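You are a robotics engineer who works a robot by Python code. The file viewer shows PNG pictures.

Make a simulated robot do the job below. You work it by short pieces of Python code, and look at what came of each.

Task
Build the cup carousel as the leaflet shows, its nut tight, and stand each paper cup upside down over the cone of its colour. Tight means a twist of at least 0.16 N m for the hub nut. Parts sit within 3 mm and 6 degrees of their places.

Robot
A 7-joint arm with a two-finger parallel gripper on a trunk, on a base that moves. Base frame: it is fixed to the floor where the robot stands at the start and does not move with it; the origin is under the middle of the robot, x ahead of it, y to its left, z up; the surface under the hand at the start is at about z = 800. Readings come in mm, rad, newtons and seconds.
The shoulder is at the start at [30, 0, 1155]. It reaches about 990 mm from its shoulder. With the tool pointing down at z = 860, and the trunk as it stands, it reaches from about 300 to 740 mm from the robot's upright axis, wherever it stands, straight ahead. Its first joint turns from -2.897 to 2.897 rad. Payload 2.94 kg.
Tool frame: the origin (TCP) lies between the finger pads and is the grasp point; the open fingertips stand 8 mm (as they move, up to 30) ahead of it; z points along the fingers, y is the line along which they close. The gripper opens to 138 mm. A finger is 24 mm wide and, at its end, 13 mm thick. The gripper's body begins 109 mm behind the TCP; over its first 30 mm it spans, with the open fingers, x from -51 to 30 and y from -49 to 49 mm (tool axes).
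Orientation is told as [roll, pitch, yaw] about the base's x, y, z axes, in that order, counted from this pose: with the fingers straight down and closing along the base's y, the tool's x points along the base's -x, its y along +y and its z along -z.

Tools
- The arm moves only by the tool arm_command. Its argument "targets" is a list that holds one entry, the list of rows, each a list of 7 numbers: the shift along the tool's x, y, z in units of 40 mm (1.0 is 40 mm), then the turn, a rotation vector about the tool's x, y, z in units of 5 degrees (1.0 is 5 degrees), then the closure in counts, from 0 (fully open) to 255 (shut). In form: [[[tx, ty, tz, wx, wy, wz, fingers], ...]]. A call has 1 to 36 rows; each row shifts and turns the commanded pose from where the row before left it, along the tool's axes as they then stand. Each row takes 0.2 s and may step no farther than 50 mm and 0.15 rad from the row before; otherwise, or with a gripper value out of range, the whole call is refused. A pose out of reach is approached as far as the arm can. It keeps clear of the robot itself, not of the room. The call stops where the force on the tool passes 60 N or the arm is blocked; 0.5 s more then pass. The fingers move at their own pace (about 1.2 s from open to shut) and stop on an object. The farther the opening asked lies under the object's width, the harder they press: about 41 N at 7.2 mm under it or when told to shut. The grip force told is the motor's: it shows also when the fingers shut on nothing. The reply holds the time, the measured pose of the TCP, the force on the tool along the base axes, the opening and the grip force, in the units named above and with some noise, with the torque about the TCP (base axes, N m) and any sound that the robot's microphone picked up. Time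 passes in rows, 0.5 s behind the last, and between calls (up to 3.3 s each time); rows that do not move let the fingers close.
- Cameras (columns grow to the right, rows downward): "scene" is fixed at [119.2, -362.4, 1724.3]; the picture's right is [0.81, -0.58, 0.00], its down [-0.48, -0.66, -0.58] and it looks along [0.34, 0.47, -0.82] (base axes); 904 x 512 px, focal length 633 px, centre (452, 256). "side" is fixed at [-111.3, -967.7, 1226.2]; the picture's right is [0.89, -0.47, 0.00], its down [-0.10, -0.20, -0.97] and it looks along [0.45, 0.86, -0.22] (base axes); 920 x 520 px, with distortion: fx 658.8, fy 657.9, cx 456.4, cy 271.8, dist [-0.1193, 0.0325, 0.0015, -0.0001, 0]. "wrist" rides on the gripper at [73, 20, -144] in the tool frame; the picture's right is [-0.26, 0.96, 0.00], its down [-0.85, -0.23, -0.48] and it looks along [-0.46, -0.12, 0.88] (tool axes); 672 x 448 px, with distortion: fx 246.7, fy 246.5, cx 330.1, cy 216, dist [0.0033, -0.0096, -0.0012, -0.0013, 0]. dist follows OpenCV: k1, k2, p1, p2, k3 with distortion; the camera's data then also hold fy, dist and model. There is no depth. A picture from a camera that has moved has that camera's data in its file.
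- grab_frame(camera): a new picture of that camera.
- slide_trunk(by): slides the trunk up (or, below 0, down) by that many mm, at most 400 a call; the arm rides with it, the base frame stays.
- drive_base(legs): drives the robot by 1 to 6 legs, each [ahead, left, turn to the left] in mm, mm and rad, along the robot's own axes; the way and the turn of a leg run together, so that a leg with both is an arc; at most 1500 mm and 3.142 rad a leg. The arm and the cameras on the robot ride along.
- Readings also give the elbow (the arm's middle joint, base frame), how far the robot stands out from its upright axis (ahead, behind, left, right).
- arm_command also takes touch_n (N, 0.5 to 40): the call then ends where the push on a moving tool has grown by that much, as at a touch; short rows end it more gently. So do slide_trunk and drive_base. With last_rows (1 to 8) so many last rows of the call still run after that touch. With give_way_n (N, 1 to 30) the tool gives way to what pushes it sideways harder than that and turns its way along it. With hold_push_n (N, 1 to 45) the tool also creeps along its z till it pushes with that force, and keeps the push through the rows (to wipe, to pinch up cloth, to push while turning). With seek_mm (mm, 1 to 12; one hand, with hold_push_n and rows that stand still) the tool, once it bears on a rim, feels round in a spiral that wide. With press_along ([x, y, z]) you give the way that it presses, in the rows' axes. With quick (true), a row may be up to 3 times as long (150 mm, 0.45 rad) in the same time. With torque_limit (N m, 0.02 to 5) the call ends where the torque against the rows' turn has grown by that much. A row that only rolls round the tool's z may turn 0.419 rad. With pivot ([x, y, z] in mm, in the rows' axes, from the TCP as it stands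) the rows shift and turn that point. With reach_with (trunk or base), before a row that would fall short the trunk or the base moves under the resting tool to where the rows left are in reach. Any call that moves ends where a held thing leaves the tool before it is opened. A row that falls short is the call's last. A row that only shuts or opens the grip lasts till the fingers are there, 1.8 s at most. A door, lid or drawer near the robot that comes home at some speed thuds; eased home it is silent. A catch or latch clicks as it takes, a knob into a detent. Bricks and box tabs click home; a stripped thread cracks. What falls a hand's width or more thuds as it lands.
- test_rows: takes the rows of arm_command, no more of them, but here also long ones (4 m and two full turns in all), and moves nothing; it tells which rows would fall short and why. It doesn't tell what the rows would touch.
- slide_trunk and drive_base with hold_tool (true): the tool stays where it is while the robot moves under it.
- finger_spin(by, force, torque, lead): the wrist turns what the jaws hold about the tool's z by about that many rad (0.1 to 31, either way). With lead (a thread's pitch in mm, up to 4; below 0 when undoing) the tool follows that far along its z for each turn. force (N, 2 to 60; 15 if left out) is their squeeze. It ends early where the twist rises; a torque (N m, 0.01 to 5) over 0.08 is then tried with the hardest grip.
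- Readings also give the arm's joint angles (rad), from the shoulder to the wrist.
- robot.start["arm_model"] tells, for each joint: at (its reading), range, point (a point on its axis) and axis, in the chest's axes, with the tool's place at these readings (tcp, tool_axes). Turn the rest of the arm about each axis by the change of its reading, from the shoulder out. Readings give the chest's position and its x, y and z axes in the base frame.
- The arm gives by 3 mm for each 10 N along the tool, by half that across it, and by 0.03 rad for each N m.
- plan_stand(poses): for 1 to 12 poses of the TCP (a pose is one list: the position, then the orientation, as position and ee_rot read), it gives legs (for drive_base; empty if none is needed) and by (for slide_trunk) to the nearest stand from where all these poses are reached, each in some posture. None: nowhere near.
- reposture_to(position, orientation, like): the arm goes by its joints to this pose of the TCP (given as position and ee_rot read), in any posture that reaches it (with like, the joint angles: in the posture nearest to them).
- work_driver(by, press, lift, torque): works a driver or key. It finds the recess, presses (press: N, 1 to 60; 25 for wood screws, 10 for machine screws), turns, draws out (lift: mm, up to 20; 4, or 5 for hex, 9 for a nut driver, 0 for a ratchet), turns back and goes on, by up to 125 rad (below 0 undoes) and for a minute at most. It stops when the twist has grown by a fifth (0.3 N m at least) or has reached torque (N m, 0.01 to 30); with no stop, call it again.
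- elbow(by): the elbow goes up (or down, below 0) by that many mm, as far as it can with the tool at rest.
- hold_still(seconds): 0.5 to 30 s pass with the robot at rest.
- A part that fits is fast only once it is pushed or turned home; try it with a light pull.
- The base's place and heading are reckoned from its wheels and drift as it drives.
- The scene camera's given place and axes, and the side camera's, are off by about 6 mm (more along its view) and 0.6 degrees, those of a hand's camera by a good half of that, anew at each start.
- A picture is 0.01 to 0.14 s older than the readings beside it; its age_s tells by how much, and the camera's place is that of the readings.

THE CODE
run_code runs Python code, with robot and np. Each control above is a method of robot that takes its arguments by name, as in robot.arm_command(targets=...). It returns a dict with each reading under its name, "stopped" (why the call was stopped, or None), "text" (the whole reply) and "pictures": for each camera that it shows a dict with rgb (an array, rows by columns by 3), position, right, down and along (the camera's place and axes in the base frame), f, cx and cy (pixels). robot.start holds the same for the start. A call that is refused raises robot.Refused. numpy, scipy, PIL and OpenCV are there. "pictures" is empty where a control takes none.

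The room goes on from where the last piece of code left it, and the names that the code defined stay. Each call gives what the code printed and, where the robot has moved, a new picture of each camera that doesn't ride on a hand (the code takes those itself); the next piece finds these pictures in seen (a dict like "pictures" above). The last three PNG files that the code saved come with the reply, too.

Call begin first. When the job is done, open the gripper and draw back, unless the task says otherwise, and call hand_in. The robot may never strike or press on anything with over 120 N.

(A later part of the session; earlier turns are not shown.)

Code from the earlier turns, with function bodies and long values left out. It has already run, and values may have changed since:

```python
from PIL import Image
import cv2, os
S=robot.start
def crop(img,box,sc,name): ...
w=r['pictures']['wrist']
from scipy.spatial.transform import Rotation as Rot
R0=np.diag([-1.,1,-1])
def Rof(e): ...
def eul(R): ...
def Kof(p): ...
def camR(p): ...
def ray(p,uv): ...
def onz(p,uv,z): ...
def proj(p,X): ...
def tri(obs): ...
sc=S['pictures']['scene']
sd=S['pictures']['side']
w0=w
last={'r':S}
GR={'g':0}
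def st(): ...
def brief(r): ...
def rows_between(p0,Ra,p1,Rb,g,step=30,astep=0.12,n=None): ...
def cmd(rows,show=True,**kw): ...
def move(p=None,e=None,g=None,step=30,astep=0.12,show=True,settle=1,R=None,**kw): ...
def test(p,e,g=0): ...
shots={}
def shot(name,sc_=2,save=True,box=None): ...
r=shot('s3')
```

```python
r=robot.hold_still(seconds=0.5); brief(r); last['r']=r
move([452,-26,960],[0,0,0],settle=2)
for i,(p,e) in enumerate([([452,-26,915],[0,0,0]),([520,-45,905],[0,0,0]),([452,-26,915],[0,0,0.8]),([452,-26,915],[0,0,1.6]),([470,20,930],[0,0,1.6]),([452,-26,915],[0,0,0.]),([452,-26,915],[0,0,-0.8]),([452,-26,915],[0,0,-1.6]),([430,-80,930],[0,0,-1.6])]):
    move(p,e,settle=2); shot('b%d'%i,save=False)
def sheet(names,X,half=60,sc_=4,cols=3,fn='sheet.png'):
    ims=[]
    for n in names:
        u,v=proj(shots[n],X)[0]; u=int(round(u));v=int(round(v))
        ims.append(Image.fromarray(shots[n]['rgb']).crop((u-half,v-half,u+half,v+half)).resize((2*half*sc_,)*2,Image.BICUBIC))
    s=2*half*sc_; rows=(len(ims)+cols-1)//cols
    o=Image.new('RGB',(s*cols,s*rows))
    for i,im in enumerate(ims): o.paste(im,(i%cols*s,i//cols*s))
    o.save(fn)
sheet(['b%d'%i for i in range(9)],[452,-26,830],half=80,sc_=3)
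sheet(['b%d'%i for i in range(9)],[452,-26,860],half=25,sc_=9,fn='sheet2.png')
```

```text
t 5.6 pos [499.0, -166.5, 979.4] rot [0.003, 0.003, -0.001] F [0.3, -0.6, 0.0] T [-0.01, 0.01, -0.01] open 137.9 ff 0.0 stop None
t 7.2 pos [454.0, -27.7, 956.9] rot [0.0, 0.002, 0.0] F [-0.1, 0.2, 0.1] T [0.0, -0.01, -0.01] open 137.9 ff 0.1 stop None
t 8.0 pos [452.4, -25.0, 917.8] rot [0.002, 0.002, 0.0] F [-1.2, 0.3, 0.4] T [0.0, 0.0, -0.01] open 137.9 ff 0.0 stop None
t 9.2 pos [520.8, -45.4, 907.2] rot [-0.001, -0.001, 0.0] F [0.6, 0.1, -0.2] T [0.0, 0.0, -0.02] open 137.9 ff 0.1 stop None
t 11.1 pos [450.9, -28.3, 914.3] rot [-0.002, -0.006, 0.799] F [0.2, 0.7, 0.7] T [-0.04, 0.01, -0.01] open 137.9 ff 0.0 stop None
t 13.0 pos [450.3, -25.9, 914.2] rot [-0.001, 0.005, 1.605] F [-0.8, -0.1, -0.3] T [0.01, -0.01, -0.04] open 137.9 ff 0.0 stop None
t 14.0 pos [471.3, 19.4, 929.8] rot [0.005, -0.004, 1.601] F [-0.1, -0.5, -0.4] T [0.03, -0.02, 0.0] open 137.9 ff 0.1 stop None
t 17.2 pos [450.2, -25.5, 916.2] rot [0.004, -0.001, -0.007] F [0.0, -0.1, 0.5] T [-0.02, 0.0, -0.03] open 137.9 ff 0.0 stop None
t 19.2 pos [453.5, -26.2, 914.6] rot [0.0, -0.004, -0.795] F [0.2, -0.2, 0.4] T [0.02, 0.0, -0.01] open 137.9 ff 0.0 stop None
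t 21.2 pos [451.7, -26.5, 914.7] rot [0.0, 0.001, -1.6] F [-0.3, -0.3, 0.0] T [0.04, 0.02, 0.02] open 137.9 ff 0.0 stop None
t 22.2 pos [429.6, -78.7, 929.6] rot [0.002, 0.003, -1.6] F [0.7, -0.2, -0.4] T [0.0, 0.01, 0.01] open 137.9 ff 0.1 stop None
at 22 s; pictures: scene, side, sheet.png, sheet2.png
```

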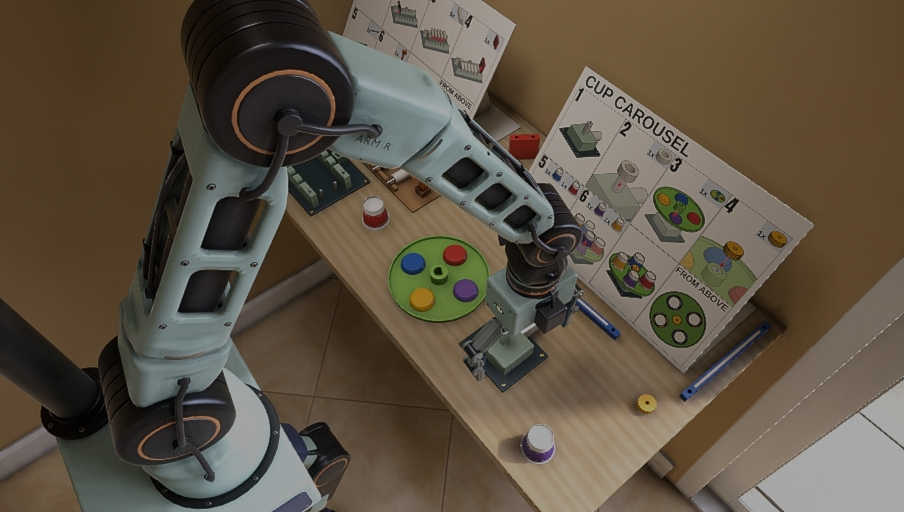

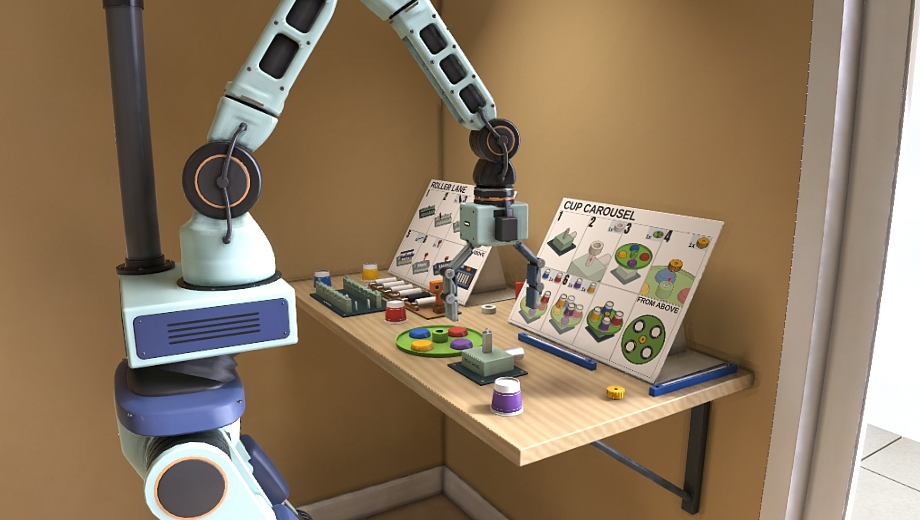

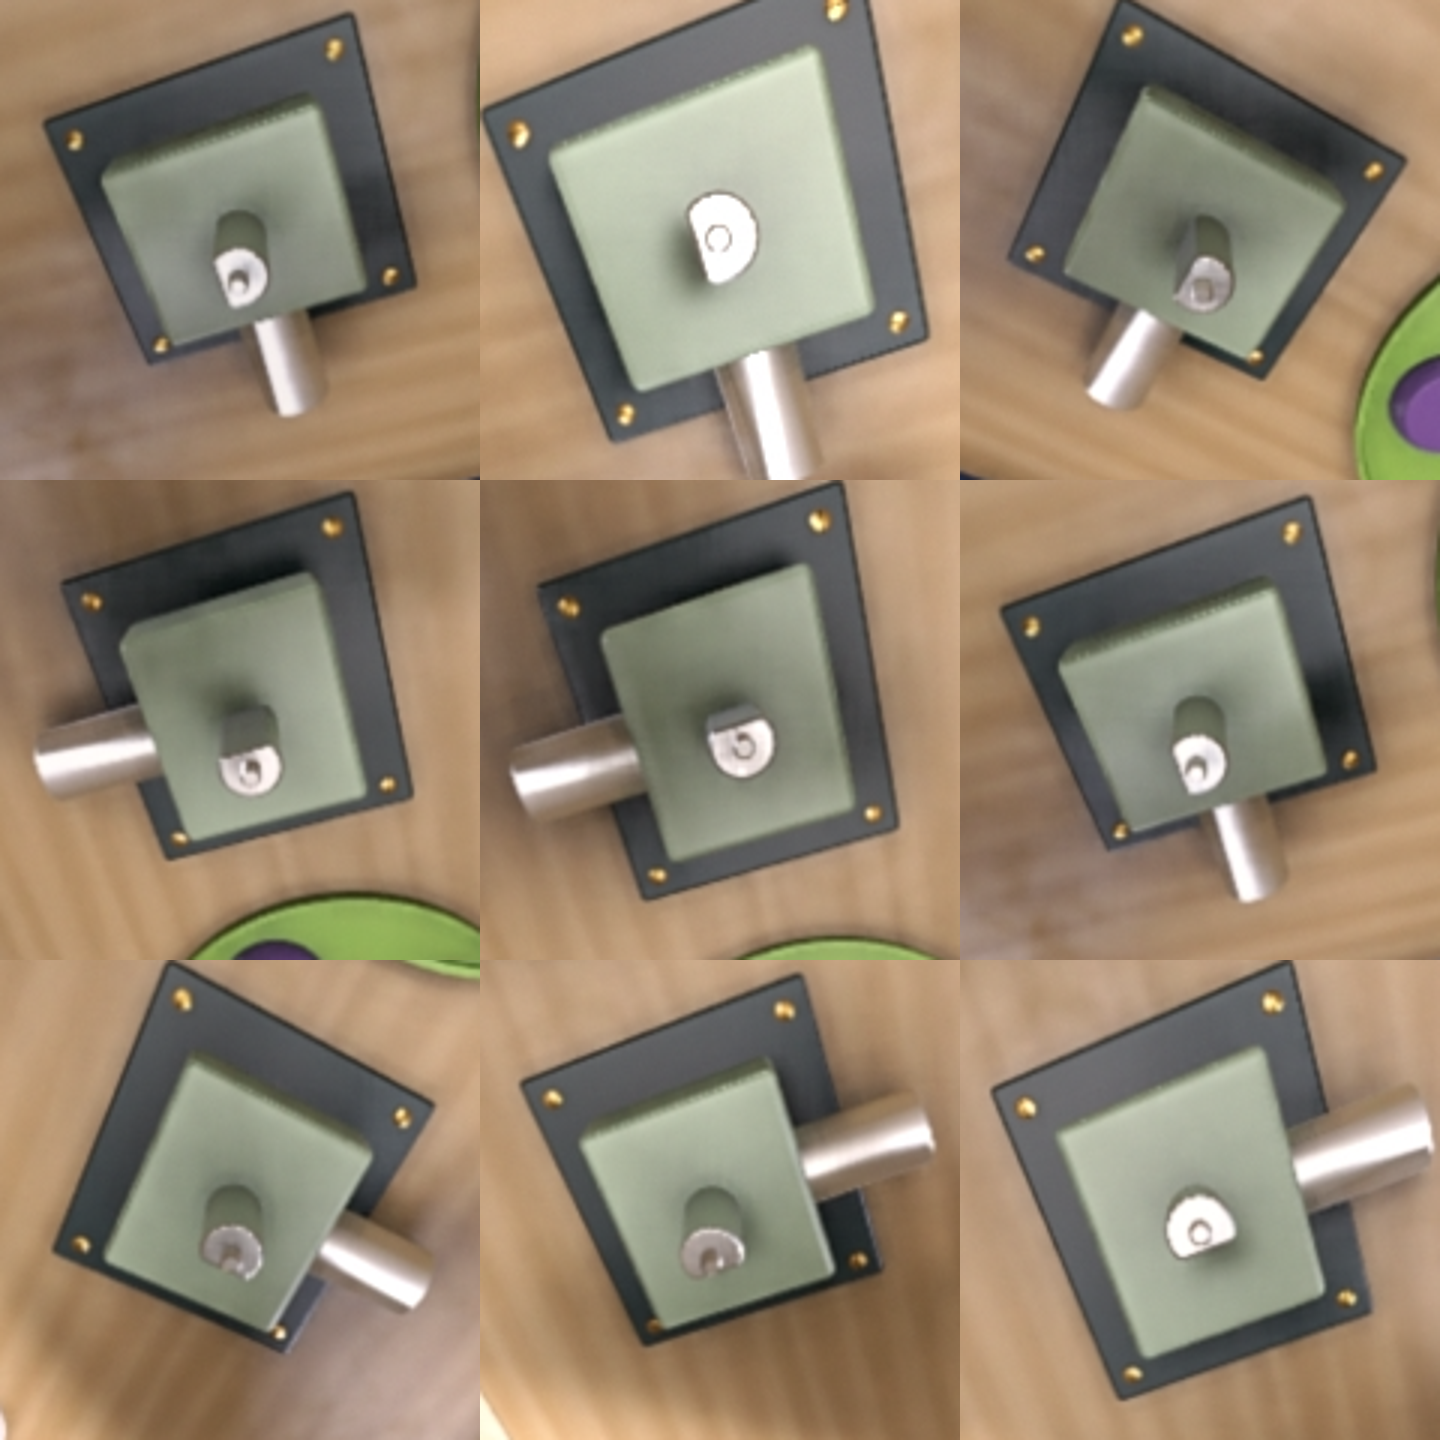

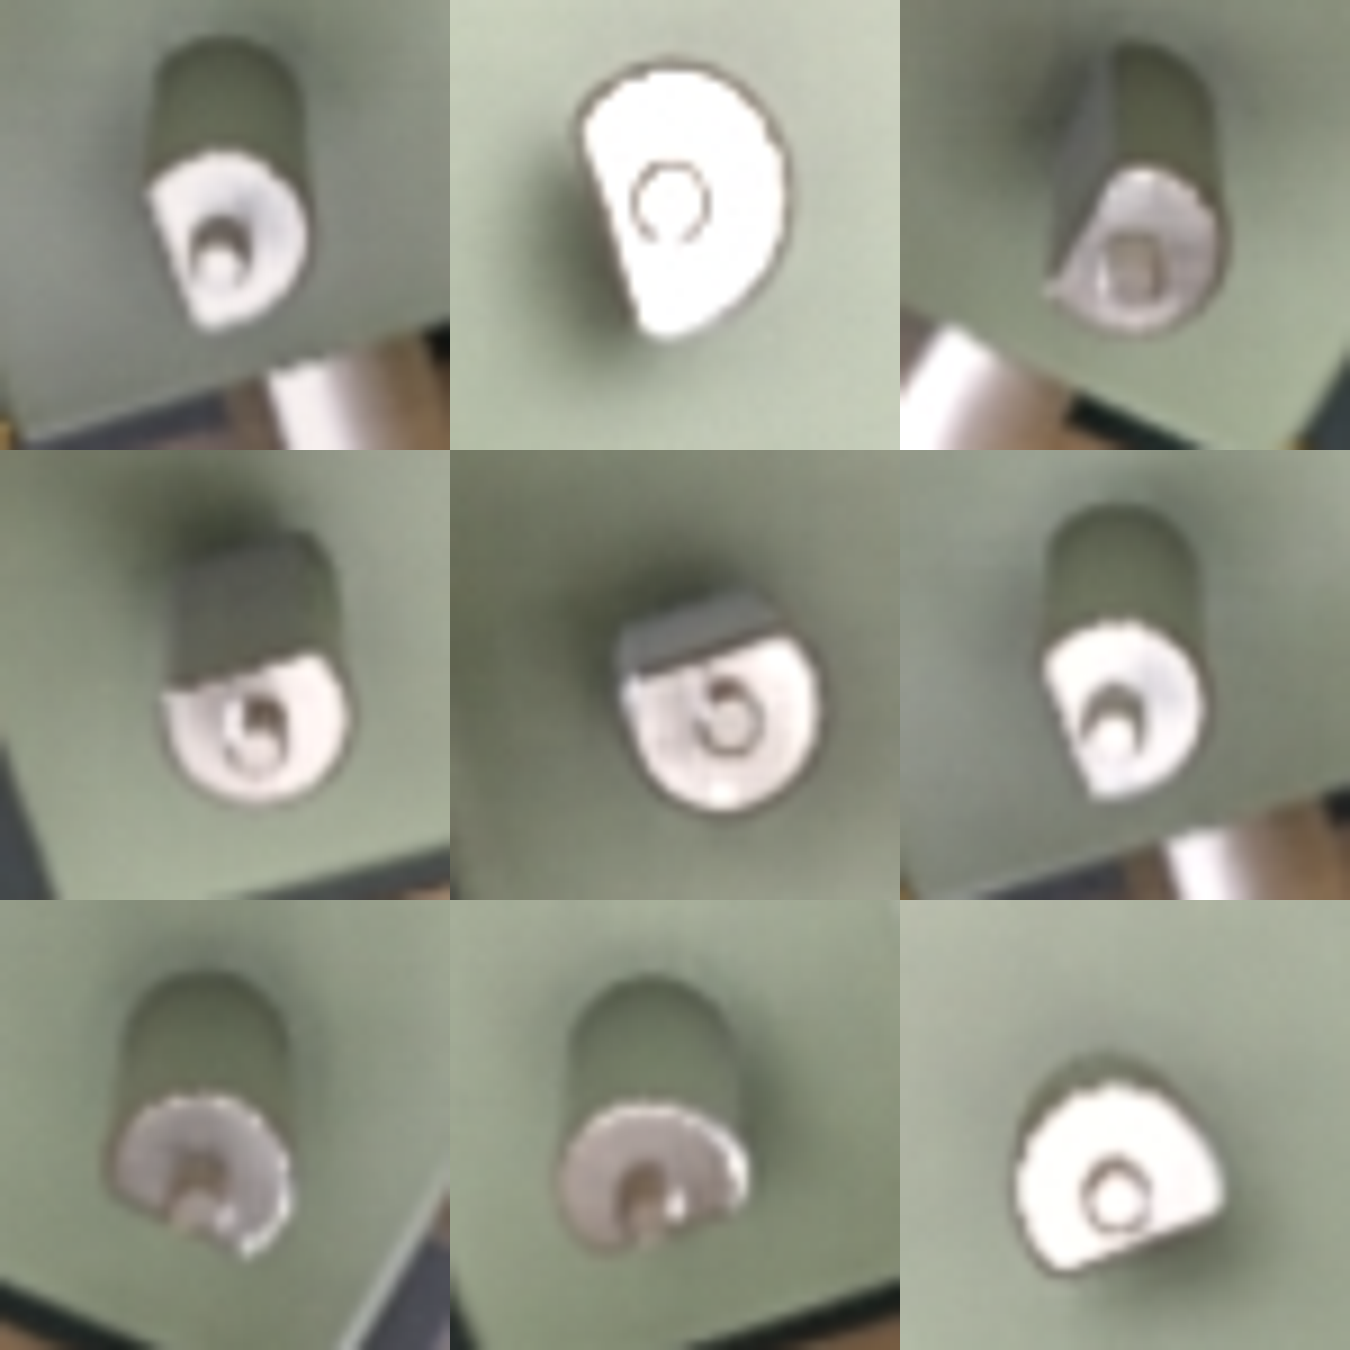

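```python
from scipy import ndimage as ndi
from scipy.optimize import least_squares
# initial screw guesses from b0
def sheet_uv(name,X,half,sc_,xy):
    u,v=proj(shots[name],X)[0]; u=int(round(u));v=int(round(v))
    return (u-half+(xy[0]+.5)/sc_-.5, v-half+(xy[1]+.5)/sc_-.5)
g0=[onz(shots['b0'],sheet_uv('b0',[452,-26,830],80,3,xy),805) for xy in [(74,139),(334,48),(390,276),(161,345)]]
print(np.array(g0))
def screw(w,X):
    u,v=proj(w,X)[0]; img=w['rgb'].astype(float)
    u0,v0=int(round(u)),int(round(v)); h=8
    if u0<h or v0<h or u0>671-h or v0>447-h: return None
    P=img[v0-h:v0+h+1,u0-h:u0+h+1]
    s=P[...,0]-P[...,2]
    m=(s>25)
    lab,n=ndi.label(m); best=None
    for k in range(1,n+1):
        mm=lab==k
        if mm[0].any() or mm[-1].any() or mm[:,0].any() or mm[:,-1].any() or mm.sum()<6: continue
        wt=np.minimum(s,70)*mm
        c=ndi.center_of_mass(wt); d=np.hypot(c[0]-h,c[1]-h)
        if best is None or d<best[0]: best=(d,(u0-h+c[1],v0-h+c[0]))
    return None if best is None else best[1]
obs=[]
for n in ['b%d'%i for i in range(9)]+['s1','s2','s3']:
    o=[]
    for k in range(4):
        uv=screw(shots[n],g0[k]); o.append(None if uv is None else np.round(uv-proj(shots[n],g0[k])[0],1))
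        if uv is not None: obs.append((n,k,uv))
    print(n,o)
# nominal camera in tool
for n in ['b0','b3','b7']:
    p,R=shots[n]['tcp']; print(R.T@(shots[n]['position']-p), Rot.from_matrix(R.T@camR(shots[n])).as_rotvec()*57.3)
def corr(w,x):
    p,R=w['tcp']; o=dict(w); C=camR(w)@Rot.from_rotvec(x[3:6]).as_matrix()
    o['position']=w['position']+R@x[:3]; o['right'],o['down'],o['along']=C.T; return o
def res(x):
    P=x[6:].reshape(-1,3)
    r=[proj(corr(shots[n],x),P[k])[0]-uv for n,k,uv in obs]
    return np.concatenate([np.ravel(r),x[:3]/4*0.5,x[3:6]/0.007*0.5])
sol=least_squares(res,np.r_[np.zeros(6),np.ravel(g0)],x_scale=np.r_[1,1,1,.003,.003,.003,np.ones(12)])
print(sol.x[:3],np.degrees(sol.x[3:6])); print(sol.x[6:].reshape(-1,3)); print(np.std(sol.fun[:-6]))
for (n,k,uv),e in zip(obs,sol.fun[:-6].reshape(-1,2)): print(n,k,e)
```

```text
[[410.73 -73.08 805.  ]
 [405.86  17.53 805.  ]
 [487.18  21.48 805.  ]
 [492.14 -69.17 805.  ]]
b0 [array([0.1, 0.1]), array([-0. ,  0.1]), array([-0.1, -0.2]), array([ 0.2, -0.5])]
b1 [array([0.7, 1.9]), None, array([-0.6,  1. ]), array([0.3, 0.4])]
b2 [array([-1.9,  1.4]), array([-2. ,  1.2]), array([-1.5,  0.5]), array([-1.4,  0.7])]
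b3 [array([-0.4, -0. ]), array([-0.4,  0.3]), array([-0.3,  0.3]), array([-0. , -0.1])]
b4 [array([0.9, 2.4]), array([0.6, 2.1]), array([0.8, 1.8]), array([1.4, 2.3])]
b5 [array([-0.4,  2. ]), array([-0.8,  2.4]), array([-0.7,  1.3]), array([-0.5,  1.1])]
b6 [array([0.4, 2.5]), array([0.8, 3.1]), array([0.3, 2.7]), array([0.1, 2.1])]
b7 [array([0.2, 0.7]), array([0.6, 0.7]), array([0.2, 0.8]), array([0.2, 0.9])]
b8 [array([1.5, 3. ]), None, None, array([0.6, 3.1])]
s1 [array([0.5, 0.1]), array([0.9, 0.4]), array([0.5, 0.2]), None]
s2 [array([-1.2,  2.6]), array([-1.7,  2.9]), array([-1.7,  1.8]), array([-1.5,  1.7])]
s3 [None, None, array([-2.1,  3.3]), array([-1.8,  3.1])]
[  75.09   21.29 -144.31] [-19.94 -26.03 102.67]
[  72.52   18.72 -145.16] [-19.91 -26.15 102.82]
[  75.76   19.9  -144.72] [-20.   -26.11 102.82]
[-1.08 -1.01 -5.03] [ 0.72  0.25 -0.53]
[[410.86 -74.85 806.05]
 [405.35  16.94 805.43]
 [487.13  21.82 805.2 ]
 [492.91 -70.05 805.19]]
0.6894300193404381
b0 0 [-0.53  1.18]
b0 1 [-0.63  1.65]
b0 2 [-0.48  1.02]
b0 3 [-0.76  1.25]
b1 0 [0.12 1.18]
b1 2 [0.3  1.04]
b1 3 [-0.07  1.15]
b2 0 [ 1.24 -0.6 ]
b2 1 [ 1.02 -0.25]
b2 2 [1.1  0.02]
b2 3 [ 1.06 -0.44]
b3 0 [0.07 0.31]
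b3 1 [-0.19  0.04]
b3 2 [ 0.28 -0.06]
b3 3 [0.34 0.17]
b4 0 [-0.95 -0.69]
b4 1 [-0.93 -0.87]
b4 2 [-0.44 -0.75]
b4 3 [-0.53 -0.93]
b5 0 [ 0.03 -0.68]
b5 1 [ 0.19 -0.57]
b5 2 [ 0.1  -0.41]
b5 3 [-0.07 -0.36]
b6 0 [-0.45 -0.9 ]
b6 1 [-0.38 -1.06]
b6 2 [-0.78 -1.3 ]
b6 3 [-0.47 -0.95]
b7 0 [0.14 0.92]
b7 1 [0.44 0.62]
b7 2 [-0.16  0.82]
b7 3 [-0.25  0.48]
b8 0 [-0.6  -0.59]
b8 3 [-0.41 -0.6 ]
s1 0 [-0.61  0.32]
s1 1 [-0.34  0.05]
s1 2 [-0.23  0.13]
s2 0 [ 0.74 -0.69]
s2 1 [ 1.17 -0.53]
s2 2 [ 1.24 -0.18]
s2 3 [ 0.98 -0.23]
s3 2 [-0.15  0.58]
s3 3 [0.22 0.44]
at 22 s; pictures: none, as the robot has not moved
```

```python
A=[];B=[]
for i in range(8):
    r=robot.hold_still(seconds=0.5); last['r']=r
    A.append(np.r_[r['position'],np.array(r['ee_rot'])*1000,np.array(r['joint angles'])*1000,r['chest position']])
    for j in range(2):
        w=robot.grab_frame(camera='wrist')['pictures']['wrist']
        B.append(np.r_[w['position'],w['along']*1000,w['right']*1000, screw(w,sol.x[6:9]) or (0,0)])
print(np.array(A)); print(np.array(B))
print(r['text'])
```

```text
[[  429.6   -78.8   929.5     0.      1.  -1600.    145.    422.    -58.   2112.     38.    606.   1372.     -0.5     0.7  1155.3]
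 [  429.6   -78.8   929.5     0.      1.  -1600.    145.    422.    -58.   2112.     38.    606.   1372.     -0.5     0.7  1155.3]
 [  429.6   -78.8   929.5     0.      1.  -1600.    145.    422.    -58.   2114.     38.    606.   1372.     -0.5     0.7  1155.3]
 [  429.6   -78.8   929.5     0.      1.  -1600.    145.    422.    -58.   2114.     38.    606.   1372.     -0.5     0.7  1155.3]
 [  429.6   -78.8   929.5     0.      1.  -1600.    145.    422.    -58.   2114.     38.    606.   1372.     -0.5     0.7  1155.3]
 [  429.6   -78.8   929.5     0.      1.  -1600.    145.    422.    -58.   2112.     38.    606.   1372.     -0.5     0.7  1155.3]
 [  429.6   -78.8   929.5     0.      1.  -1600.    145.    422.    -58.   2112.     38.    606.   1372.     -0.5     0.7  1155.3]
 [  429.6   -78.8   929.5     0.      1.  -1600.    145.    422.    -58.   2112.     38.    606.   1372.     -0.5     0.7  1155.3]]
[[ 451.1    -6.7  1073.4  -137.3  -457.9  -878.4   957.9  -287.4     0.1   313.68  162.51]
 [ 451.1    -6.7  1073.4  -137.3  -457.9  -878.4   957.9  -287.4     0.1   313.68  162.51]
 [ 451.1    -6.7  1073.4  -137.4  -457.9  -878.4   957.8  -287.7     0.1   313.68  162.69]
 [ 451.1    -6.7  1073.4  -137.4  -457.9  -878.4   957.8  -287.7     0.1   313.73  162.6 ]
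 [ 451.1    -6.7  1073.4  -137.4  -457.8  -878.4   957.8  -287.7     0.1   313.73  162.66]
 [ 451.1    -6.7  1073.4  -137.4  -457.8  -878.4   957.8  -287.7     0.1   313.73  162.66]
 [ 451.1    -6.7  1073.4  -137.3  -457.8  -878.4   957.8  -287.7     0.1   313.73  162.65]
 [ 451.1    -6.7  1073.4  -137.3  -457.8  -878.4   957.8  -287.7     0.1   313.72  162.66]
 [ 451.1    -6.7  1073.4  -137.4  -457.8  -878.4   957.8  -287.7     0.1   313.73  162.66]
 [ 451.1    -6.7  1073.4  -137.4  -457.8  -878.4   957.8  -287.7     0.1   313.73  162.65]
 [ 451.1    -6.7  1073.4  -137.3  -457.8  -878.4   957.8  -287.7     0.2   313.74  162.6 ]
 [ 451.1    -6.7  1073.4  -137.3  -457.8  -878.4   957.8  -287.7     0.2   313.76  162.61]
 [ 451.1    -6.7  1073.4  -137.3  -457.8  -878.4   957.8  -287.7     0.2   313.7   162.65]
 [ 451.1    -6.7  1073.4  -137.3  -457.8  -878.4   957.8  -287.7     0.2   313.72  162.66]
 [ 451.1    -6.7  1073.4  -137.3  -457.8  -878.4   957.8  -287.7     0.2   313.71  162.66]
 [ 451.1    -6.7  1073.4  -137.3  -457.8  -878.4   957.8  -287.7     0.2   313.76  162.68]]
t: 26.2
position: [429.6, -78.8, 929.5]
ee_rot: [0.0, 0.001, -1.6]
wrist_force: [-0.3, 0.7, -0.4]
mean force: [-0.31, -0.12, -0.01]
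ft_torque: [-0.01, -0.01, -0.01]
opening: 137.9
finger_force: 0.0
joint angles: [0.145, 0.422, -0.058, 2.112, 0.038, 0.606, 1.372]
elbow: [205.8, -27.3, 1465.9]
trunk travel left (down, up): [-375.0, 79.0]
robot x, y, heading: [-1.2, -1.0, 0.004]
stands out: [522.0, 283.0, 283.0, 283.0]
chest position: [-0.5, 0.7, 1155.3]
chest axes: [[1.0, 0.0, 0.0], [0.0, 1.0, 0.0], [0.0, 0.0, 1.0]]
at 26 s; pictures: scene, side
```

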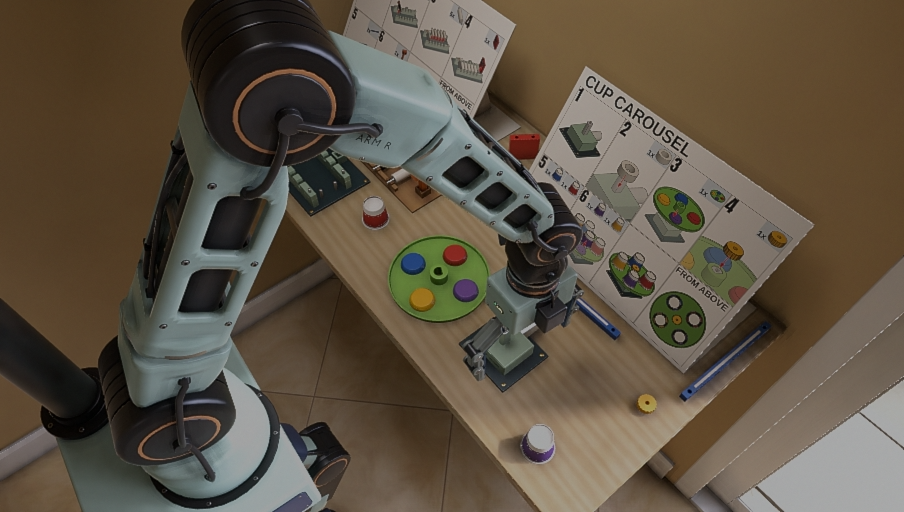

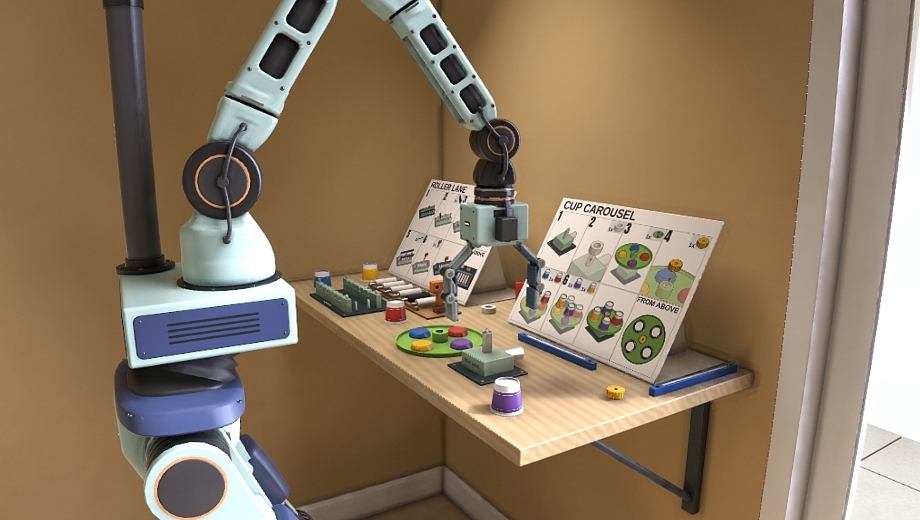

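```python
def rest(t=1.0,show=False):
    r=robot.hold_still(seconds=t); last['r']=r
    if show: brief(r)
    return r
def shot(name,sc_=2,save=True,box=None,wait=1.0,n=3):
    if wait: rest(wait)
    ims=[]
    for i in range(n):
        w=robot.grab_frame(camera='wrist')['pictures']['wrist']; ims.append(w['rgb'].astype(float))
    w=dict(w); w['rgb']=np.mean(ims,0).round().astype(np.uint8); w['tcp']=st(); w['q']=last['r']['joint angles']; shots[name]=w
    if save: crop(w['rgb'],box or (0,0,672,448),sc_,name+'.png')
    return w
names=[]
for i,(p,e) in enumerate([([430,-80,930],[0,0,-1.6]),([452,-26,915],[0,0,-1.6]),([452,-26,915],[0,0,-0.8]),([452,-26,915],[0,0,0]),([520,-45,905],[0,0,0]),([452,-26,1000],[0,0,0]),([452,-26,915],[0,0,0.8]),([452,-26,915],[0,0,1.6]),([470,40,930],[0,0,1.6]),([480,-110,930],[0,0,0]),([480,60,930],[0,0,0]),([400,-26,910],[0,0,0])]):
    r=move(p,e,settle=2,show=False); a=np.r_[r['position']-np.array(p),(r['ee_rot']-np.array(e))*1000]
    w=shot('c%d'%i,save=False); r=last['r']; names.append('c%d'%i)
    pp,R=w['tcp']
    print(i,a,np.r_[r['position']-np.array(p),(r['ee_rot']-np.array(e))*1000],R.T@(w['position']-pp),r['chest position'])
obs=[(n,k,screw(shots[n],g0[k])) for n in names for k in range(4)]
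obs=[o for o in obs if o[2] is not None]
sol=least_squares(res,np.r_[np.zeros(6),np.ravel(g0)],x_scale=np.r_[1,1,1,.003,.003,.003,np.ones(12)])
print(sol.x[:3],np.degrees(sol.x[3:6])); print(sol.x[6:].reshape(-1,3)); print(np.std(sol.fun[:-6]))
E=sol.fun[:-6].reshape(-1,2)
for n in names: print(n,[np.round(e,2) for o,e in zip(obs,E) if o[0]==n])
```

```text
0 [-0.9 -0.4  0.7  0.   1.   0. ] [-0.9 -0.3  0.6  0.   1.   0. ] [  73.26   20.17 -144.63] [-0.5, 0.7, 1155.3]
1 [ 1.6 -0.6 -1.9 -3.  -6.  -4. ] [ 1.7 -0.5 -1.9 -3.  -4.  -4. ] [  74.28   18.29 -144.95] [-0.5, 0.7, 1155.3]
2 [ 0.2  0.5  2.7 -1.  -7.   8. ] [ 0.4  0.4  2.7  0.  -6.   5. ] [  74.71   19.22 -143.35] [-0.5, 0.7, 1154.7]
3 [-1.6 -0.7 -1.4 -4.   5.   0. ] [-1.6 -0.7 -1.4 -2.   7.  -3. ] [  72.77   20.1  -144.53] [-0.5, 0.7, 1154.9]
4 [ 1.3 -0.9  0.2  4.   2.  -3. ] [ 1.2 -0.9  0.4  4.   0.  -3. ] [  73.56   19.56 -145.52] [-0.5, 0.7, 1154.9]
5 [-0.2  2.3 -2.2  0.  -8.   5. ] [-0.5  2.7 -1.8  2.  -6.   4. ] [  73.35   21.39 -145.2 ] [-0.6, 0.4, 1154.5]
6 [-2.1 -1.5  1.7  4.   1.   0. ] [-2.  -1.5  1.9  5.   1.  -3. ] [  71.28   19.72 -143.73] [-0.6, 0.4, 1154.5]
7 [ 1.8  0.6 -0.4 -4.   4.   8. ] [ 1.9  0.5 -0.3 -6.   3.   3. ] [  71.44   18.53 -143.8 ] [-0.6, 0.4, 1154.2]
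8 [-1.1  1.5  1.7  3.   1.   0. ] [-1.2  1.3  1.6  3.   1.   2. ] [  70.58   19.64 -143.47] [-0.6, 0.4, 1154.8]
9 [ 1.7 -1.1 -3.4 -1.  -2.  -7. ] [ 1.8 -1.2 -3.3 -4.  -2.  -5. ] [  72.71   18.95 -145.62] [-0.6, 0.4, 1154.8]
10 [-2.  -0.9  2.2  0.   1.   3. ] [-2.  -1.   2.3  2.   1.   3. ] [  72.28   21.2  -143.69] [-0.6, 0.4, 1154.1]
11 [ 0.4  1.6 -0.6  2.  -1.   3. ] [ 0.4  1.6 -0.7  2.   1.   3. ] [  72.18   20.51 -145.09] [-0.6, 0.4, 1154.1]
[4.52 1.53 0.65] [-0.4   0.07 -0.38]
[[410.48 -74.24 799.89]
 [404.97  18.1  799.39]
 [487.41  22.66 799.62]
 [493.04 -69.81 799.85]]
0.49503999555534006
c0 [array([-0.71, -0.4 ]), array([-0.88, -0.69]), array([-0.74, -0.25])]
c1 [array([-0.09,  0.69]), array([-0.02,  0.81]), array([-0.21,  1.02]), array([-0.35,  0.91])]
c2 [array([ 0.17, -0.3 ]), array([ 0.1 , -0.43]), array([ 0.13, -0.52]), array([-0.09, -0.1 ])]
c3 [array([0.04, 0.23]), array([0.23, 0.15]), array([0.2 , 0.19]), array([-0.01,  0.12])]
c4 [array([0.9 , 0.82]), array([1.16, 0.75])]
c5 [array([-0.28,  0.84]), array([-0.25,  0.63]), array([-0.09,  0.65]), array([-0.17,  0.81])]
c6 [array([-0.07,  0.52]), array([-0.33,  0.57]), array([-0.2 ,  0.15]), array([-0.15,  0.24])]
c7 [array([ 0.5, -0.6]), array([ 0.19, -0.38]), array([ 0.21, -0.58]), array([-0.32, -0.69])]
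c8 [array([-0.28, -0.76]), array([-0.67, -0.7 ])]
c9 [array([ 0.7 , -0.98]), array([ 0.3 , -0.42])]
c10 [array([ 0.61, -0.04]), array([ 0.51, -0.21]), array([ 0.48, -0.24]), array([ 0.2, -0.5])]
c11 [array([-0.21, -0.21]), array([-0.25, -0.14]), array([-0.39, -0.43]), array([-0.25, -0.25])]
at 58 s; pictures: scene, side
```

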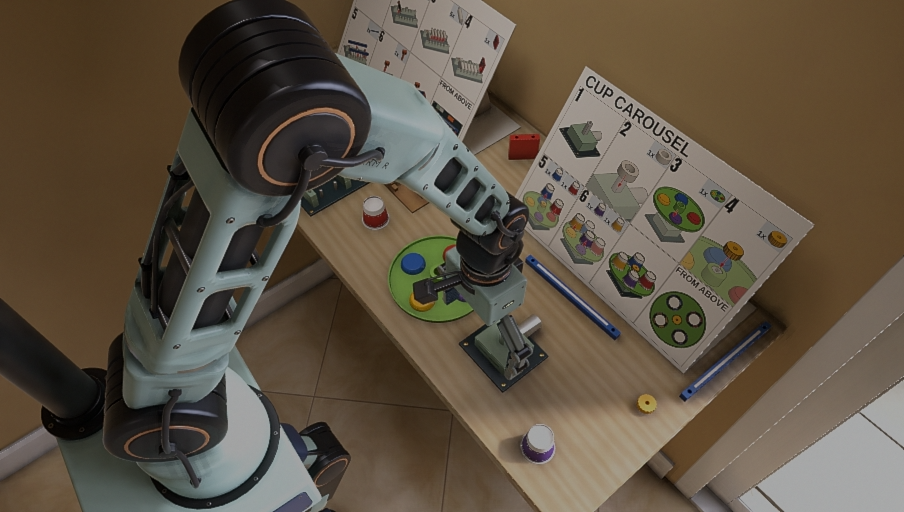

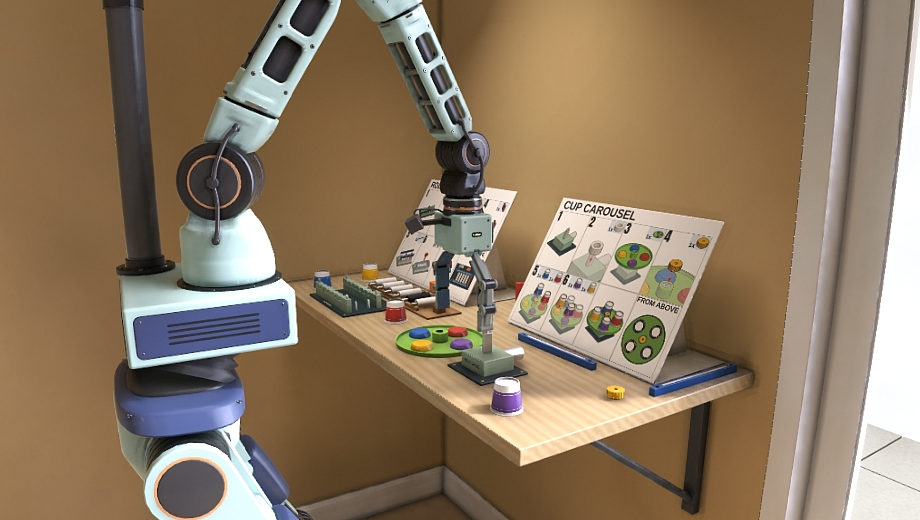

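```python
# mean camera-in-tool from data
Ts=np.array([shots[n]['tcp'][1].T@(shots[n]['position']-shots[n]['tcp'][0]) for n in names])
Rs=Rot.from_matrix([shots[n]['tcp'][1].T@camR(shots[n]) for n in names]); 
print(Ts.mean(0),Ts.std(0)); Rm=Rs.mean(); print(Rm.as_matrix().T, ((Rs*Rm.inv()).as_rotvec()*1000).std(0))
pS=np.array(S['position']);print(Rof(S['ee_rot']).T@(w0['position']-pS))
RCT=Rm.as_matrix(); TCT=np.array([72.7,19.9,-144.3])
def tcp_from_cam(w):
    R=camR(w)@RCT.T; return w['position']-R@TCT,R
CMD={}
CMD['p'],CMD['R']=tcp_from_cam(shots['c11'])
def apply_rows(rows):
    p,R=CMD['p'].copy(),CMD['R'].copy()
    for r in rows:
        p=p+R@(np.array(r[:3])*40); R=R@Rot.from_rotvec(np.radians(np.array(r[3:6])*5)).as_matrix()
    CMD['p'],CMD['R']=p,R
def resync():
    rest(0.5); w=robot.grab_frame(camera='wrist')['pictures']['wrist']; CMD['p'],CMD['R']=tcp_from_cam(w)
def cmd(rows,show=True,**kw):
    r=robot.arm_command(targets=[rows],**kw); last['r']=r; apply_rows(rows)
    if show or r['stopped']: brief(r)
    return r
def move(p=None,e=None,g=None,step=30,astep=0.12,show=True,settle=1,R=None,**kw):
    p0,Ra=CMD['p'],CMD['R']
    if g is not None: GR['g']=g
    Rb=R if R is not None else (Ra if e is None else Rof(e))
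    rows=rows_between(p0,Ra,p0 if p is None else p,Rb,GR['g'],step,astep)
    rows+= [[0,0,0,0,0,0,GR['g']]]*settle
    while rows:
        r=cmd(rows[:36],show=show and len(rows)<=36,**kw); rows=rows[36:]
        if r['stopped']:
            resync(); print('resynced',CMD['p'],eul(CMD['R']))
            break
    return r
names2=[]
for i,(p,e) in enumerate([([452,-26,915],[0,0,0]),([452,-26,960],[0,0,0]),([452,-26,915],[0,0,0]),([452,-26,915],[0,0,-0.8]),([452,-26,915],[0,0,-1.6]),([452,-26,915],[0,0,0]),([500,-45,905],[0,0,0]),([452,-26,915],[0,0,0.8]),([452,-26,915],[0,0,1.6]),([452,-26,915],[0,0,0]),([452,-26,915],[0,0.3,0]),([452,-26,915],[0,-0.3,0]),([452,-26,915],[0.3,0,0]),([452,-26,915],[-0.3,0,0]),([452,-26,915],[0,0,0])]):
    r=move(p,e,settle=2,show=False)
    w=shot('d%d'%i,save=False); r=last['r']; names2.append('d%d'%i); w['cmd']=(CMD['p'].copy(),CMD['R'].copy())
    pc,Rc=tcp_from_cam(w)
    print(i,np.r_[r['position']-np.array(p),(r['ee_rot']-np.array(e))*1000],np.r_[pc-np.array(p),(eul(Rc)-np.array(e))*1000],np.round(screw(w,g0[0]) or (0,0),2))
```

```text
[  72.7    19.77 -144.47] [1.17 0.92 0.79]
[[-0.26  0.97 -0.  ]
 [-0.85 -0.23 -0.48]
 [-0.46 -0.12  0.88]] [1.   1.82 1.35]
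[  72.46   20.41 -144.01]
0 [ 0.2 -3.2  0.3  2.   1.   3. ] [-0.07 -1.15  0.72  0.54  0.96  3.71] [274.58 138.03]
1 [ 0.  -0.4 -0.9  2.   1.   3. ] [ 0.58 -0.02 -1.25  3.15 -0.15  3.06] [280.79 130.53]
2 [-0.3 -0.7 -1.7  2.   1.   3. ] [-1.92  0.94 -0.71  0.61  1.33  3.43] [272.86 139.74]
3 [ 0.6 -1.4 -1.1  1.   2.  -6. ] [ 0.41 -1.62 -0.04 -0.33  1.98 -4.96] [276.73 184.53]
4 [-1.1 -0.5 -0.7  1.  -3.   0. ] [-0.94 -0.5  -0.89 -1.19 -3.86 -1.96] [309.29 212.86]
5 [ 0.3 -2.6 -0.8 -7.   1.  -3. ] [-0.57 -1.04 -0.21 -7.18  0.79 -2.84] [275.29 138.95]
6 [ 0.2 -4.6 -2.8 -4.   2.  -3. ] [ 0.83 -2.92 -2.44 -2.86  4.06 -4.21] [274.67  79.22]
7 [-0.9 -1.3 -0.9 -1.   3.  -3. ] [-1.67 -1.08  0.4  -1.4   1.83 -3.7 ] [310.03 104.22]
8 [-0.5 -1.4 -0.9 -2.   1.  -4. ] [ 1.46 -2.13 -1.5  -3.    3.65 -3.36] [361.07 108.72]
9 [-2.2 -1.5 -0.4 -2.   0.   3. ] [-0.77 -1.97 -0.61  0.88 -1.43  1.41] [274.86 138.58]
10 [ 0.9 -3.3 -1.6  0.  -1.   0. ] [-0.56 -3.62 -1.24 -1.6  -2.43 -3.25] [287.61 168.29]
11 [ 0.2 -1.6 -1.9 -1.   3.  -4. ] [-0.13 -2.51  0.55  2.19  2.15 -4.66] [258.96 108.99]
12 [-0.9 -2.1 -0.7 -6.   4.  -3. ] [ 0.07 -1.02  0.33 -4.56  3.13 -5.49] [241.24 150.98]
13 [-0.9 -1.6 -2.5  0.   1.   0. ] [-0.32 -0.17 -0.43 -0.7  -0.02 -0.35] [307.99 128.86]
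14 [-0.2 -1.2 -1.8 -9.  -1.   2. ] [-0.74 -1.29 -2.04 -8.9   1.63 -0.07] [275.5  139.23]
at 98 s; pictures: scene, side
```

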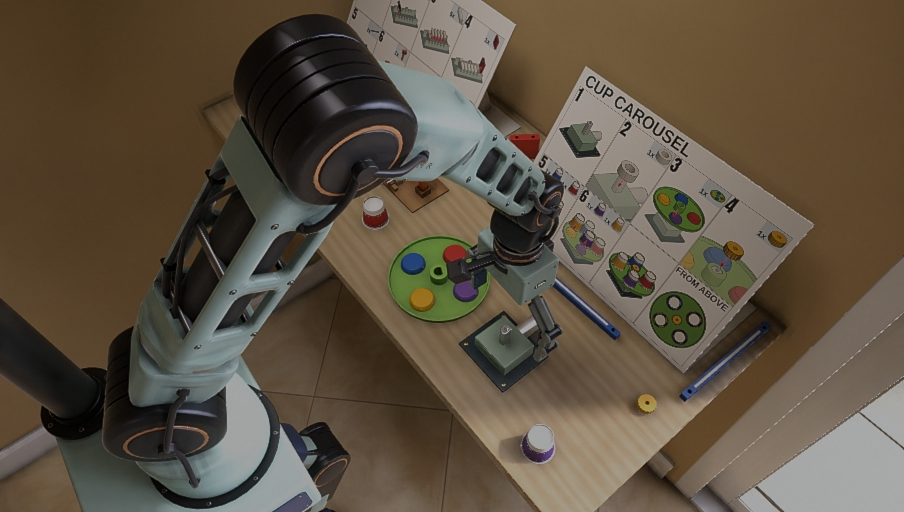

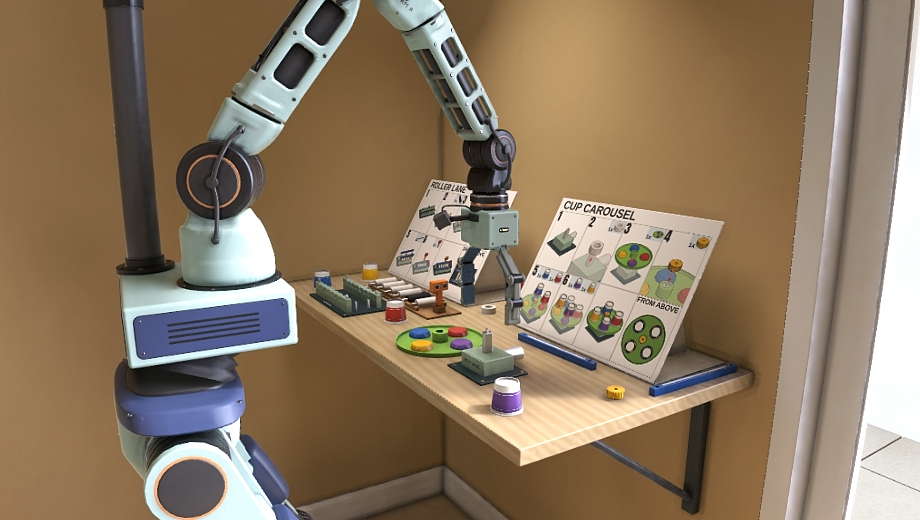

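```python
allv=names+names2
obs=[(n,k,screw(shots[n],g0[k])) for n in allv for k in range(4)]
obs=[o for o in obs if o[2] is not None]
off=np.mean([ (shots[n]['tcp'][0]+tcp_from_cam(shots[n])[0])/2-shots[n]['cmd'][0] for n in names2],0); print('off',off)
def prior(w,off=np.zeros(3)):
    pc,Rc=tcp_from_cam(w); pr,Rr=w['tcp']
    R=Rot.from_matrix([Rc,Rc,Rr]).mean().as_matrix()
    if 'cmd' in w: return (pc+pr+w['cmd'][0]+off)/3,R
    return (pc+pr)/2,R
PR={n:prior(shots[n],off) for n in allv}
def mkcam(w,p,R,x):
    o=dict(w); o['position']=p+R@(TCT+x[:3]); C=R@RCT@Rot.from_rotvec(x[3:6]).as_matrix()
    o['right'],o['down'],o['along']=C.T; return o
def res2(x):
    P=x[6:18].reshape(-1,3); V=x[18:].reshape(-1,6)
    cams={n:mkcam(shots[n],PR[n][0]+v[:3],PR[n][1]@Rot.from_rotvec(v[3:]).as_matrix(),x) for n,v in zip(allv,V)}
    r=[(proj(cams[n],P[k])[0]-uv)/0.2 for n,k,uv in obs]
    return np.concatenate([np.ravel(r),x[:3]/3,x[3:6]/0.006,(V/np.r_[.45,.45,.45,.001,.001,.001]).ravel()])
x0=np.r_[np.zeros(6),np.ravel(g0),np.zeros(6*len(allv))]
sol=least_squares(res2,x0,x_scale=np.r_[1,1,1,.003,.003,.003,np.ones(12),np.tile([1,1,1,.003,.003,.003],len(allv))],loss='soft_l1',f_scale=2)
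cov=np.linalg.inv(sol.jac.T@sol.jac); sdv=np.sqrt(np.diag(cov))
print(sol.x[:3],np.degrees(sol.x[3:6]),sdv[:3],np.degrees(sdv[3:6])); print(sol.x[6:18].reshape(-1,3),sdv[6:9]); print(np.std(sol.fun[:2*len(obs)]))
V=sol.x[18:].reshape(-1,6); print(V.std(0)*np.r_[1,1,1,1000,1000,1000])
HE=sol.x[:6].copy(); SCR=sol.x[6:18].reshape(-1,3).copy()
cams={n:mkcam(shots[n],PR[n][0]+v[:3],PR[n][1]@Rot.from_rotvec(v[3:]).as_matrix(),HE) for n,v in zip(allv,V)}
print(SCR.mean(0))
def rect(c,cen,z,half=20,ppm=10):
    xs=np.arange(-half*ppm,half*ppm)/ppm+0.5/ppm
    # picture: up = +x, left = +y
    Xg,Yg=np.meshgrid(cen[0]-xs,cen[1]-xs,indexing='ij')
    uv=proj(c,np.c_[Xg.ravel(),Yg.ravel(),np.full(Xg.size,z)]).reshape(*Xg.shape,2).astype(np.float32)
    return cv2.remap(c['rgb'],uv[...,0],uv[...,1],cv2.INTER_CUBIC)
def tile(ims,cols,fn):
    h,w_=ims[0].shape[:2]; rows=(len(ims)+cols-1)//cols; o=np.zeros((h*rows,w_*cols,3),np.uint8)
    for i,im in enumerate(ims): o[i//cols*h:(i//cols+1)*h,i%cols*w_:(i%cols+1)*w_]=im
    Image.fromarray(o).save(fn)
def grid(im,half,ppm,stepmm=5):
    im=im.copy()
    for k in range(-int(half//stepmm),int(half//stepmm)+1):
        c=int((half+k*stepmm)*ppm)
        for j in range(-int(half//stepmm),int(half//stepmm)+1):
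            d=int((half+j*stepmm)*ppm); cv2.circle(im,(c,d),2 if k==0 and j==0 else 1,(255,0,0),-1)
    return im
cen=SCR.mean(0)
tile([grid(rect(cams[n],cen,860,15,10),15,10) for n in ['c0','c1','c2','c3','c4','c6','c7','c8','c9','c10','c11','d6','d10','d11','d12','d13']],4,'t.png')
```

```text
off [-0.3  -1.58 -0.93]
[ 3.01 -0.17 -1.94] [-0.09  0.21 -0.33] [0.58 0.61 0.94] [0.12 0.13 0.14]
[[410.65 -74.92 803.22]
 [405.13  16.94 803.19]
 [487.2   21.51 803.22]
 [492.83 -70.37 802.93]] [0.23 0.23 0.94]
0.4125794010326095
[0.4  0.45 0.2  0.22 0.24 0.23]
[448.95 -26.71 803.14]
at 98 s; pictures: t.png
```

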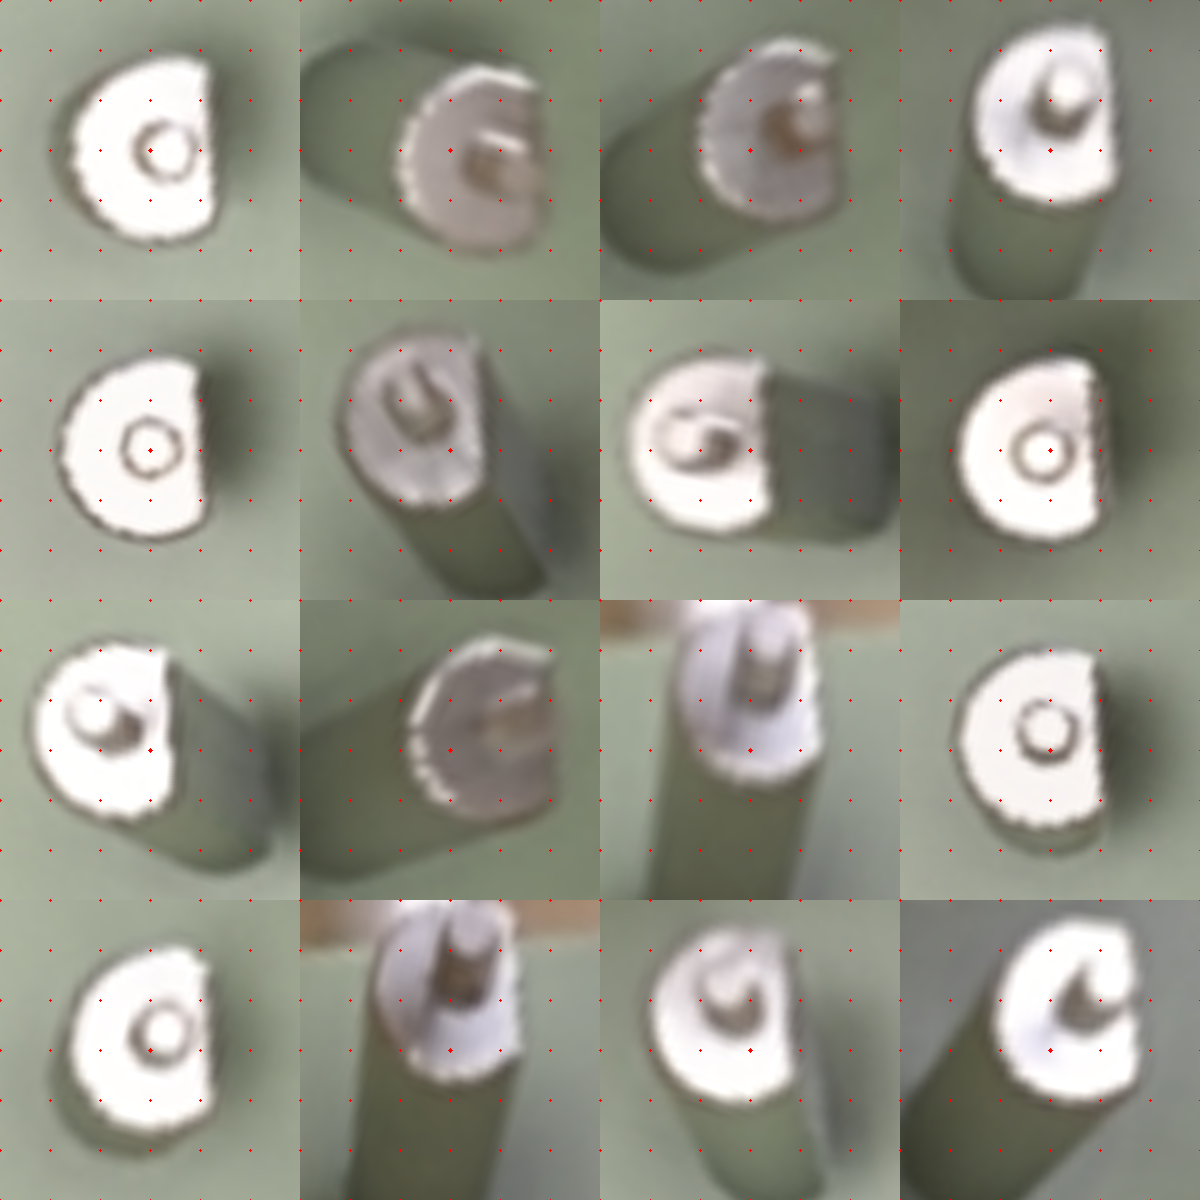

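```python
L=['c1','c3','c7','c9','c11','d11']
tile([grid(rect(cams[n],cen,z,12,9),12,9) for z in (868,870,872,876,878) for n in L],6,'t.png')
def cam(n):
    if n in cams: return cams[n]
    w=shots[n]; p,R=prior(w); return mkcam(w,p,R,HE)
# from now on CMD is shifted so that it equals the mean true pose
CMD['p']=CMD['p']+off
_shot=shot
def shot(name,**kw):
    w=_shot(name,**kw); w['cmd']=(CMD['p'].copy(),CMD['R'].copy()); cams.pop(name,None); return w
move([445,148,930],[0,0,0],show=False)
hn=[]
for i,(p,e) in enumerate([([445,148,880],[0,0,0]),([515,128,870],[0,0,0]),([445,148,880],[0,0,0.9]),([445,148,880],[0,0,-0.9]),([445,148,880],[0,-0.3,0])]):
    move(p,e,settle=1,show=False); shot('h%d'%i,save=(i==1)); hn.append('h%d'%i)
tile([grid(rect(cam(n),[443,148],z,25,5),25,5) for z in (820,824,828,832) for n in hn],5,'t2.png')
```

```text
at 114 s; pictures: scene, side, t.png, h1.png, t2.png
```

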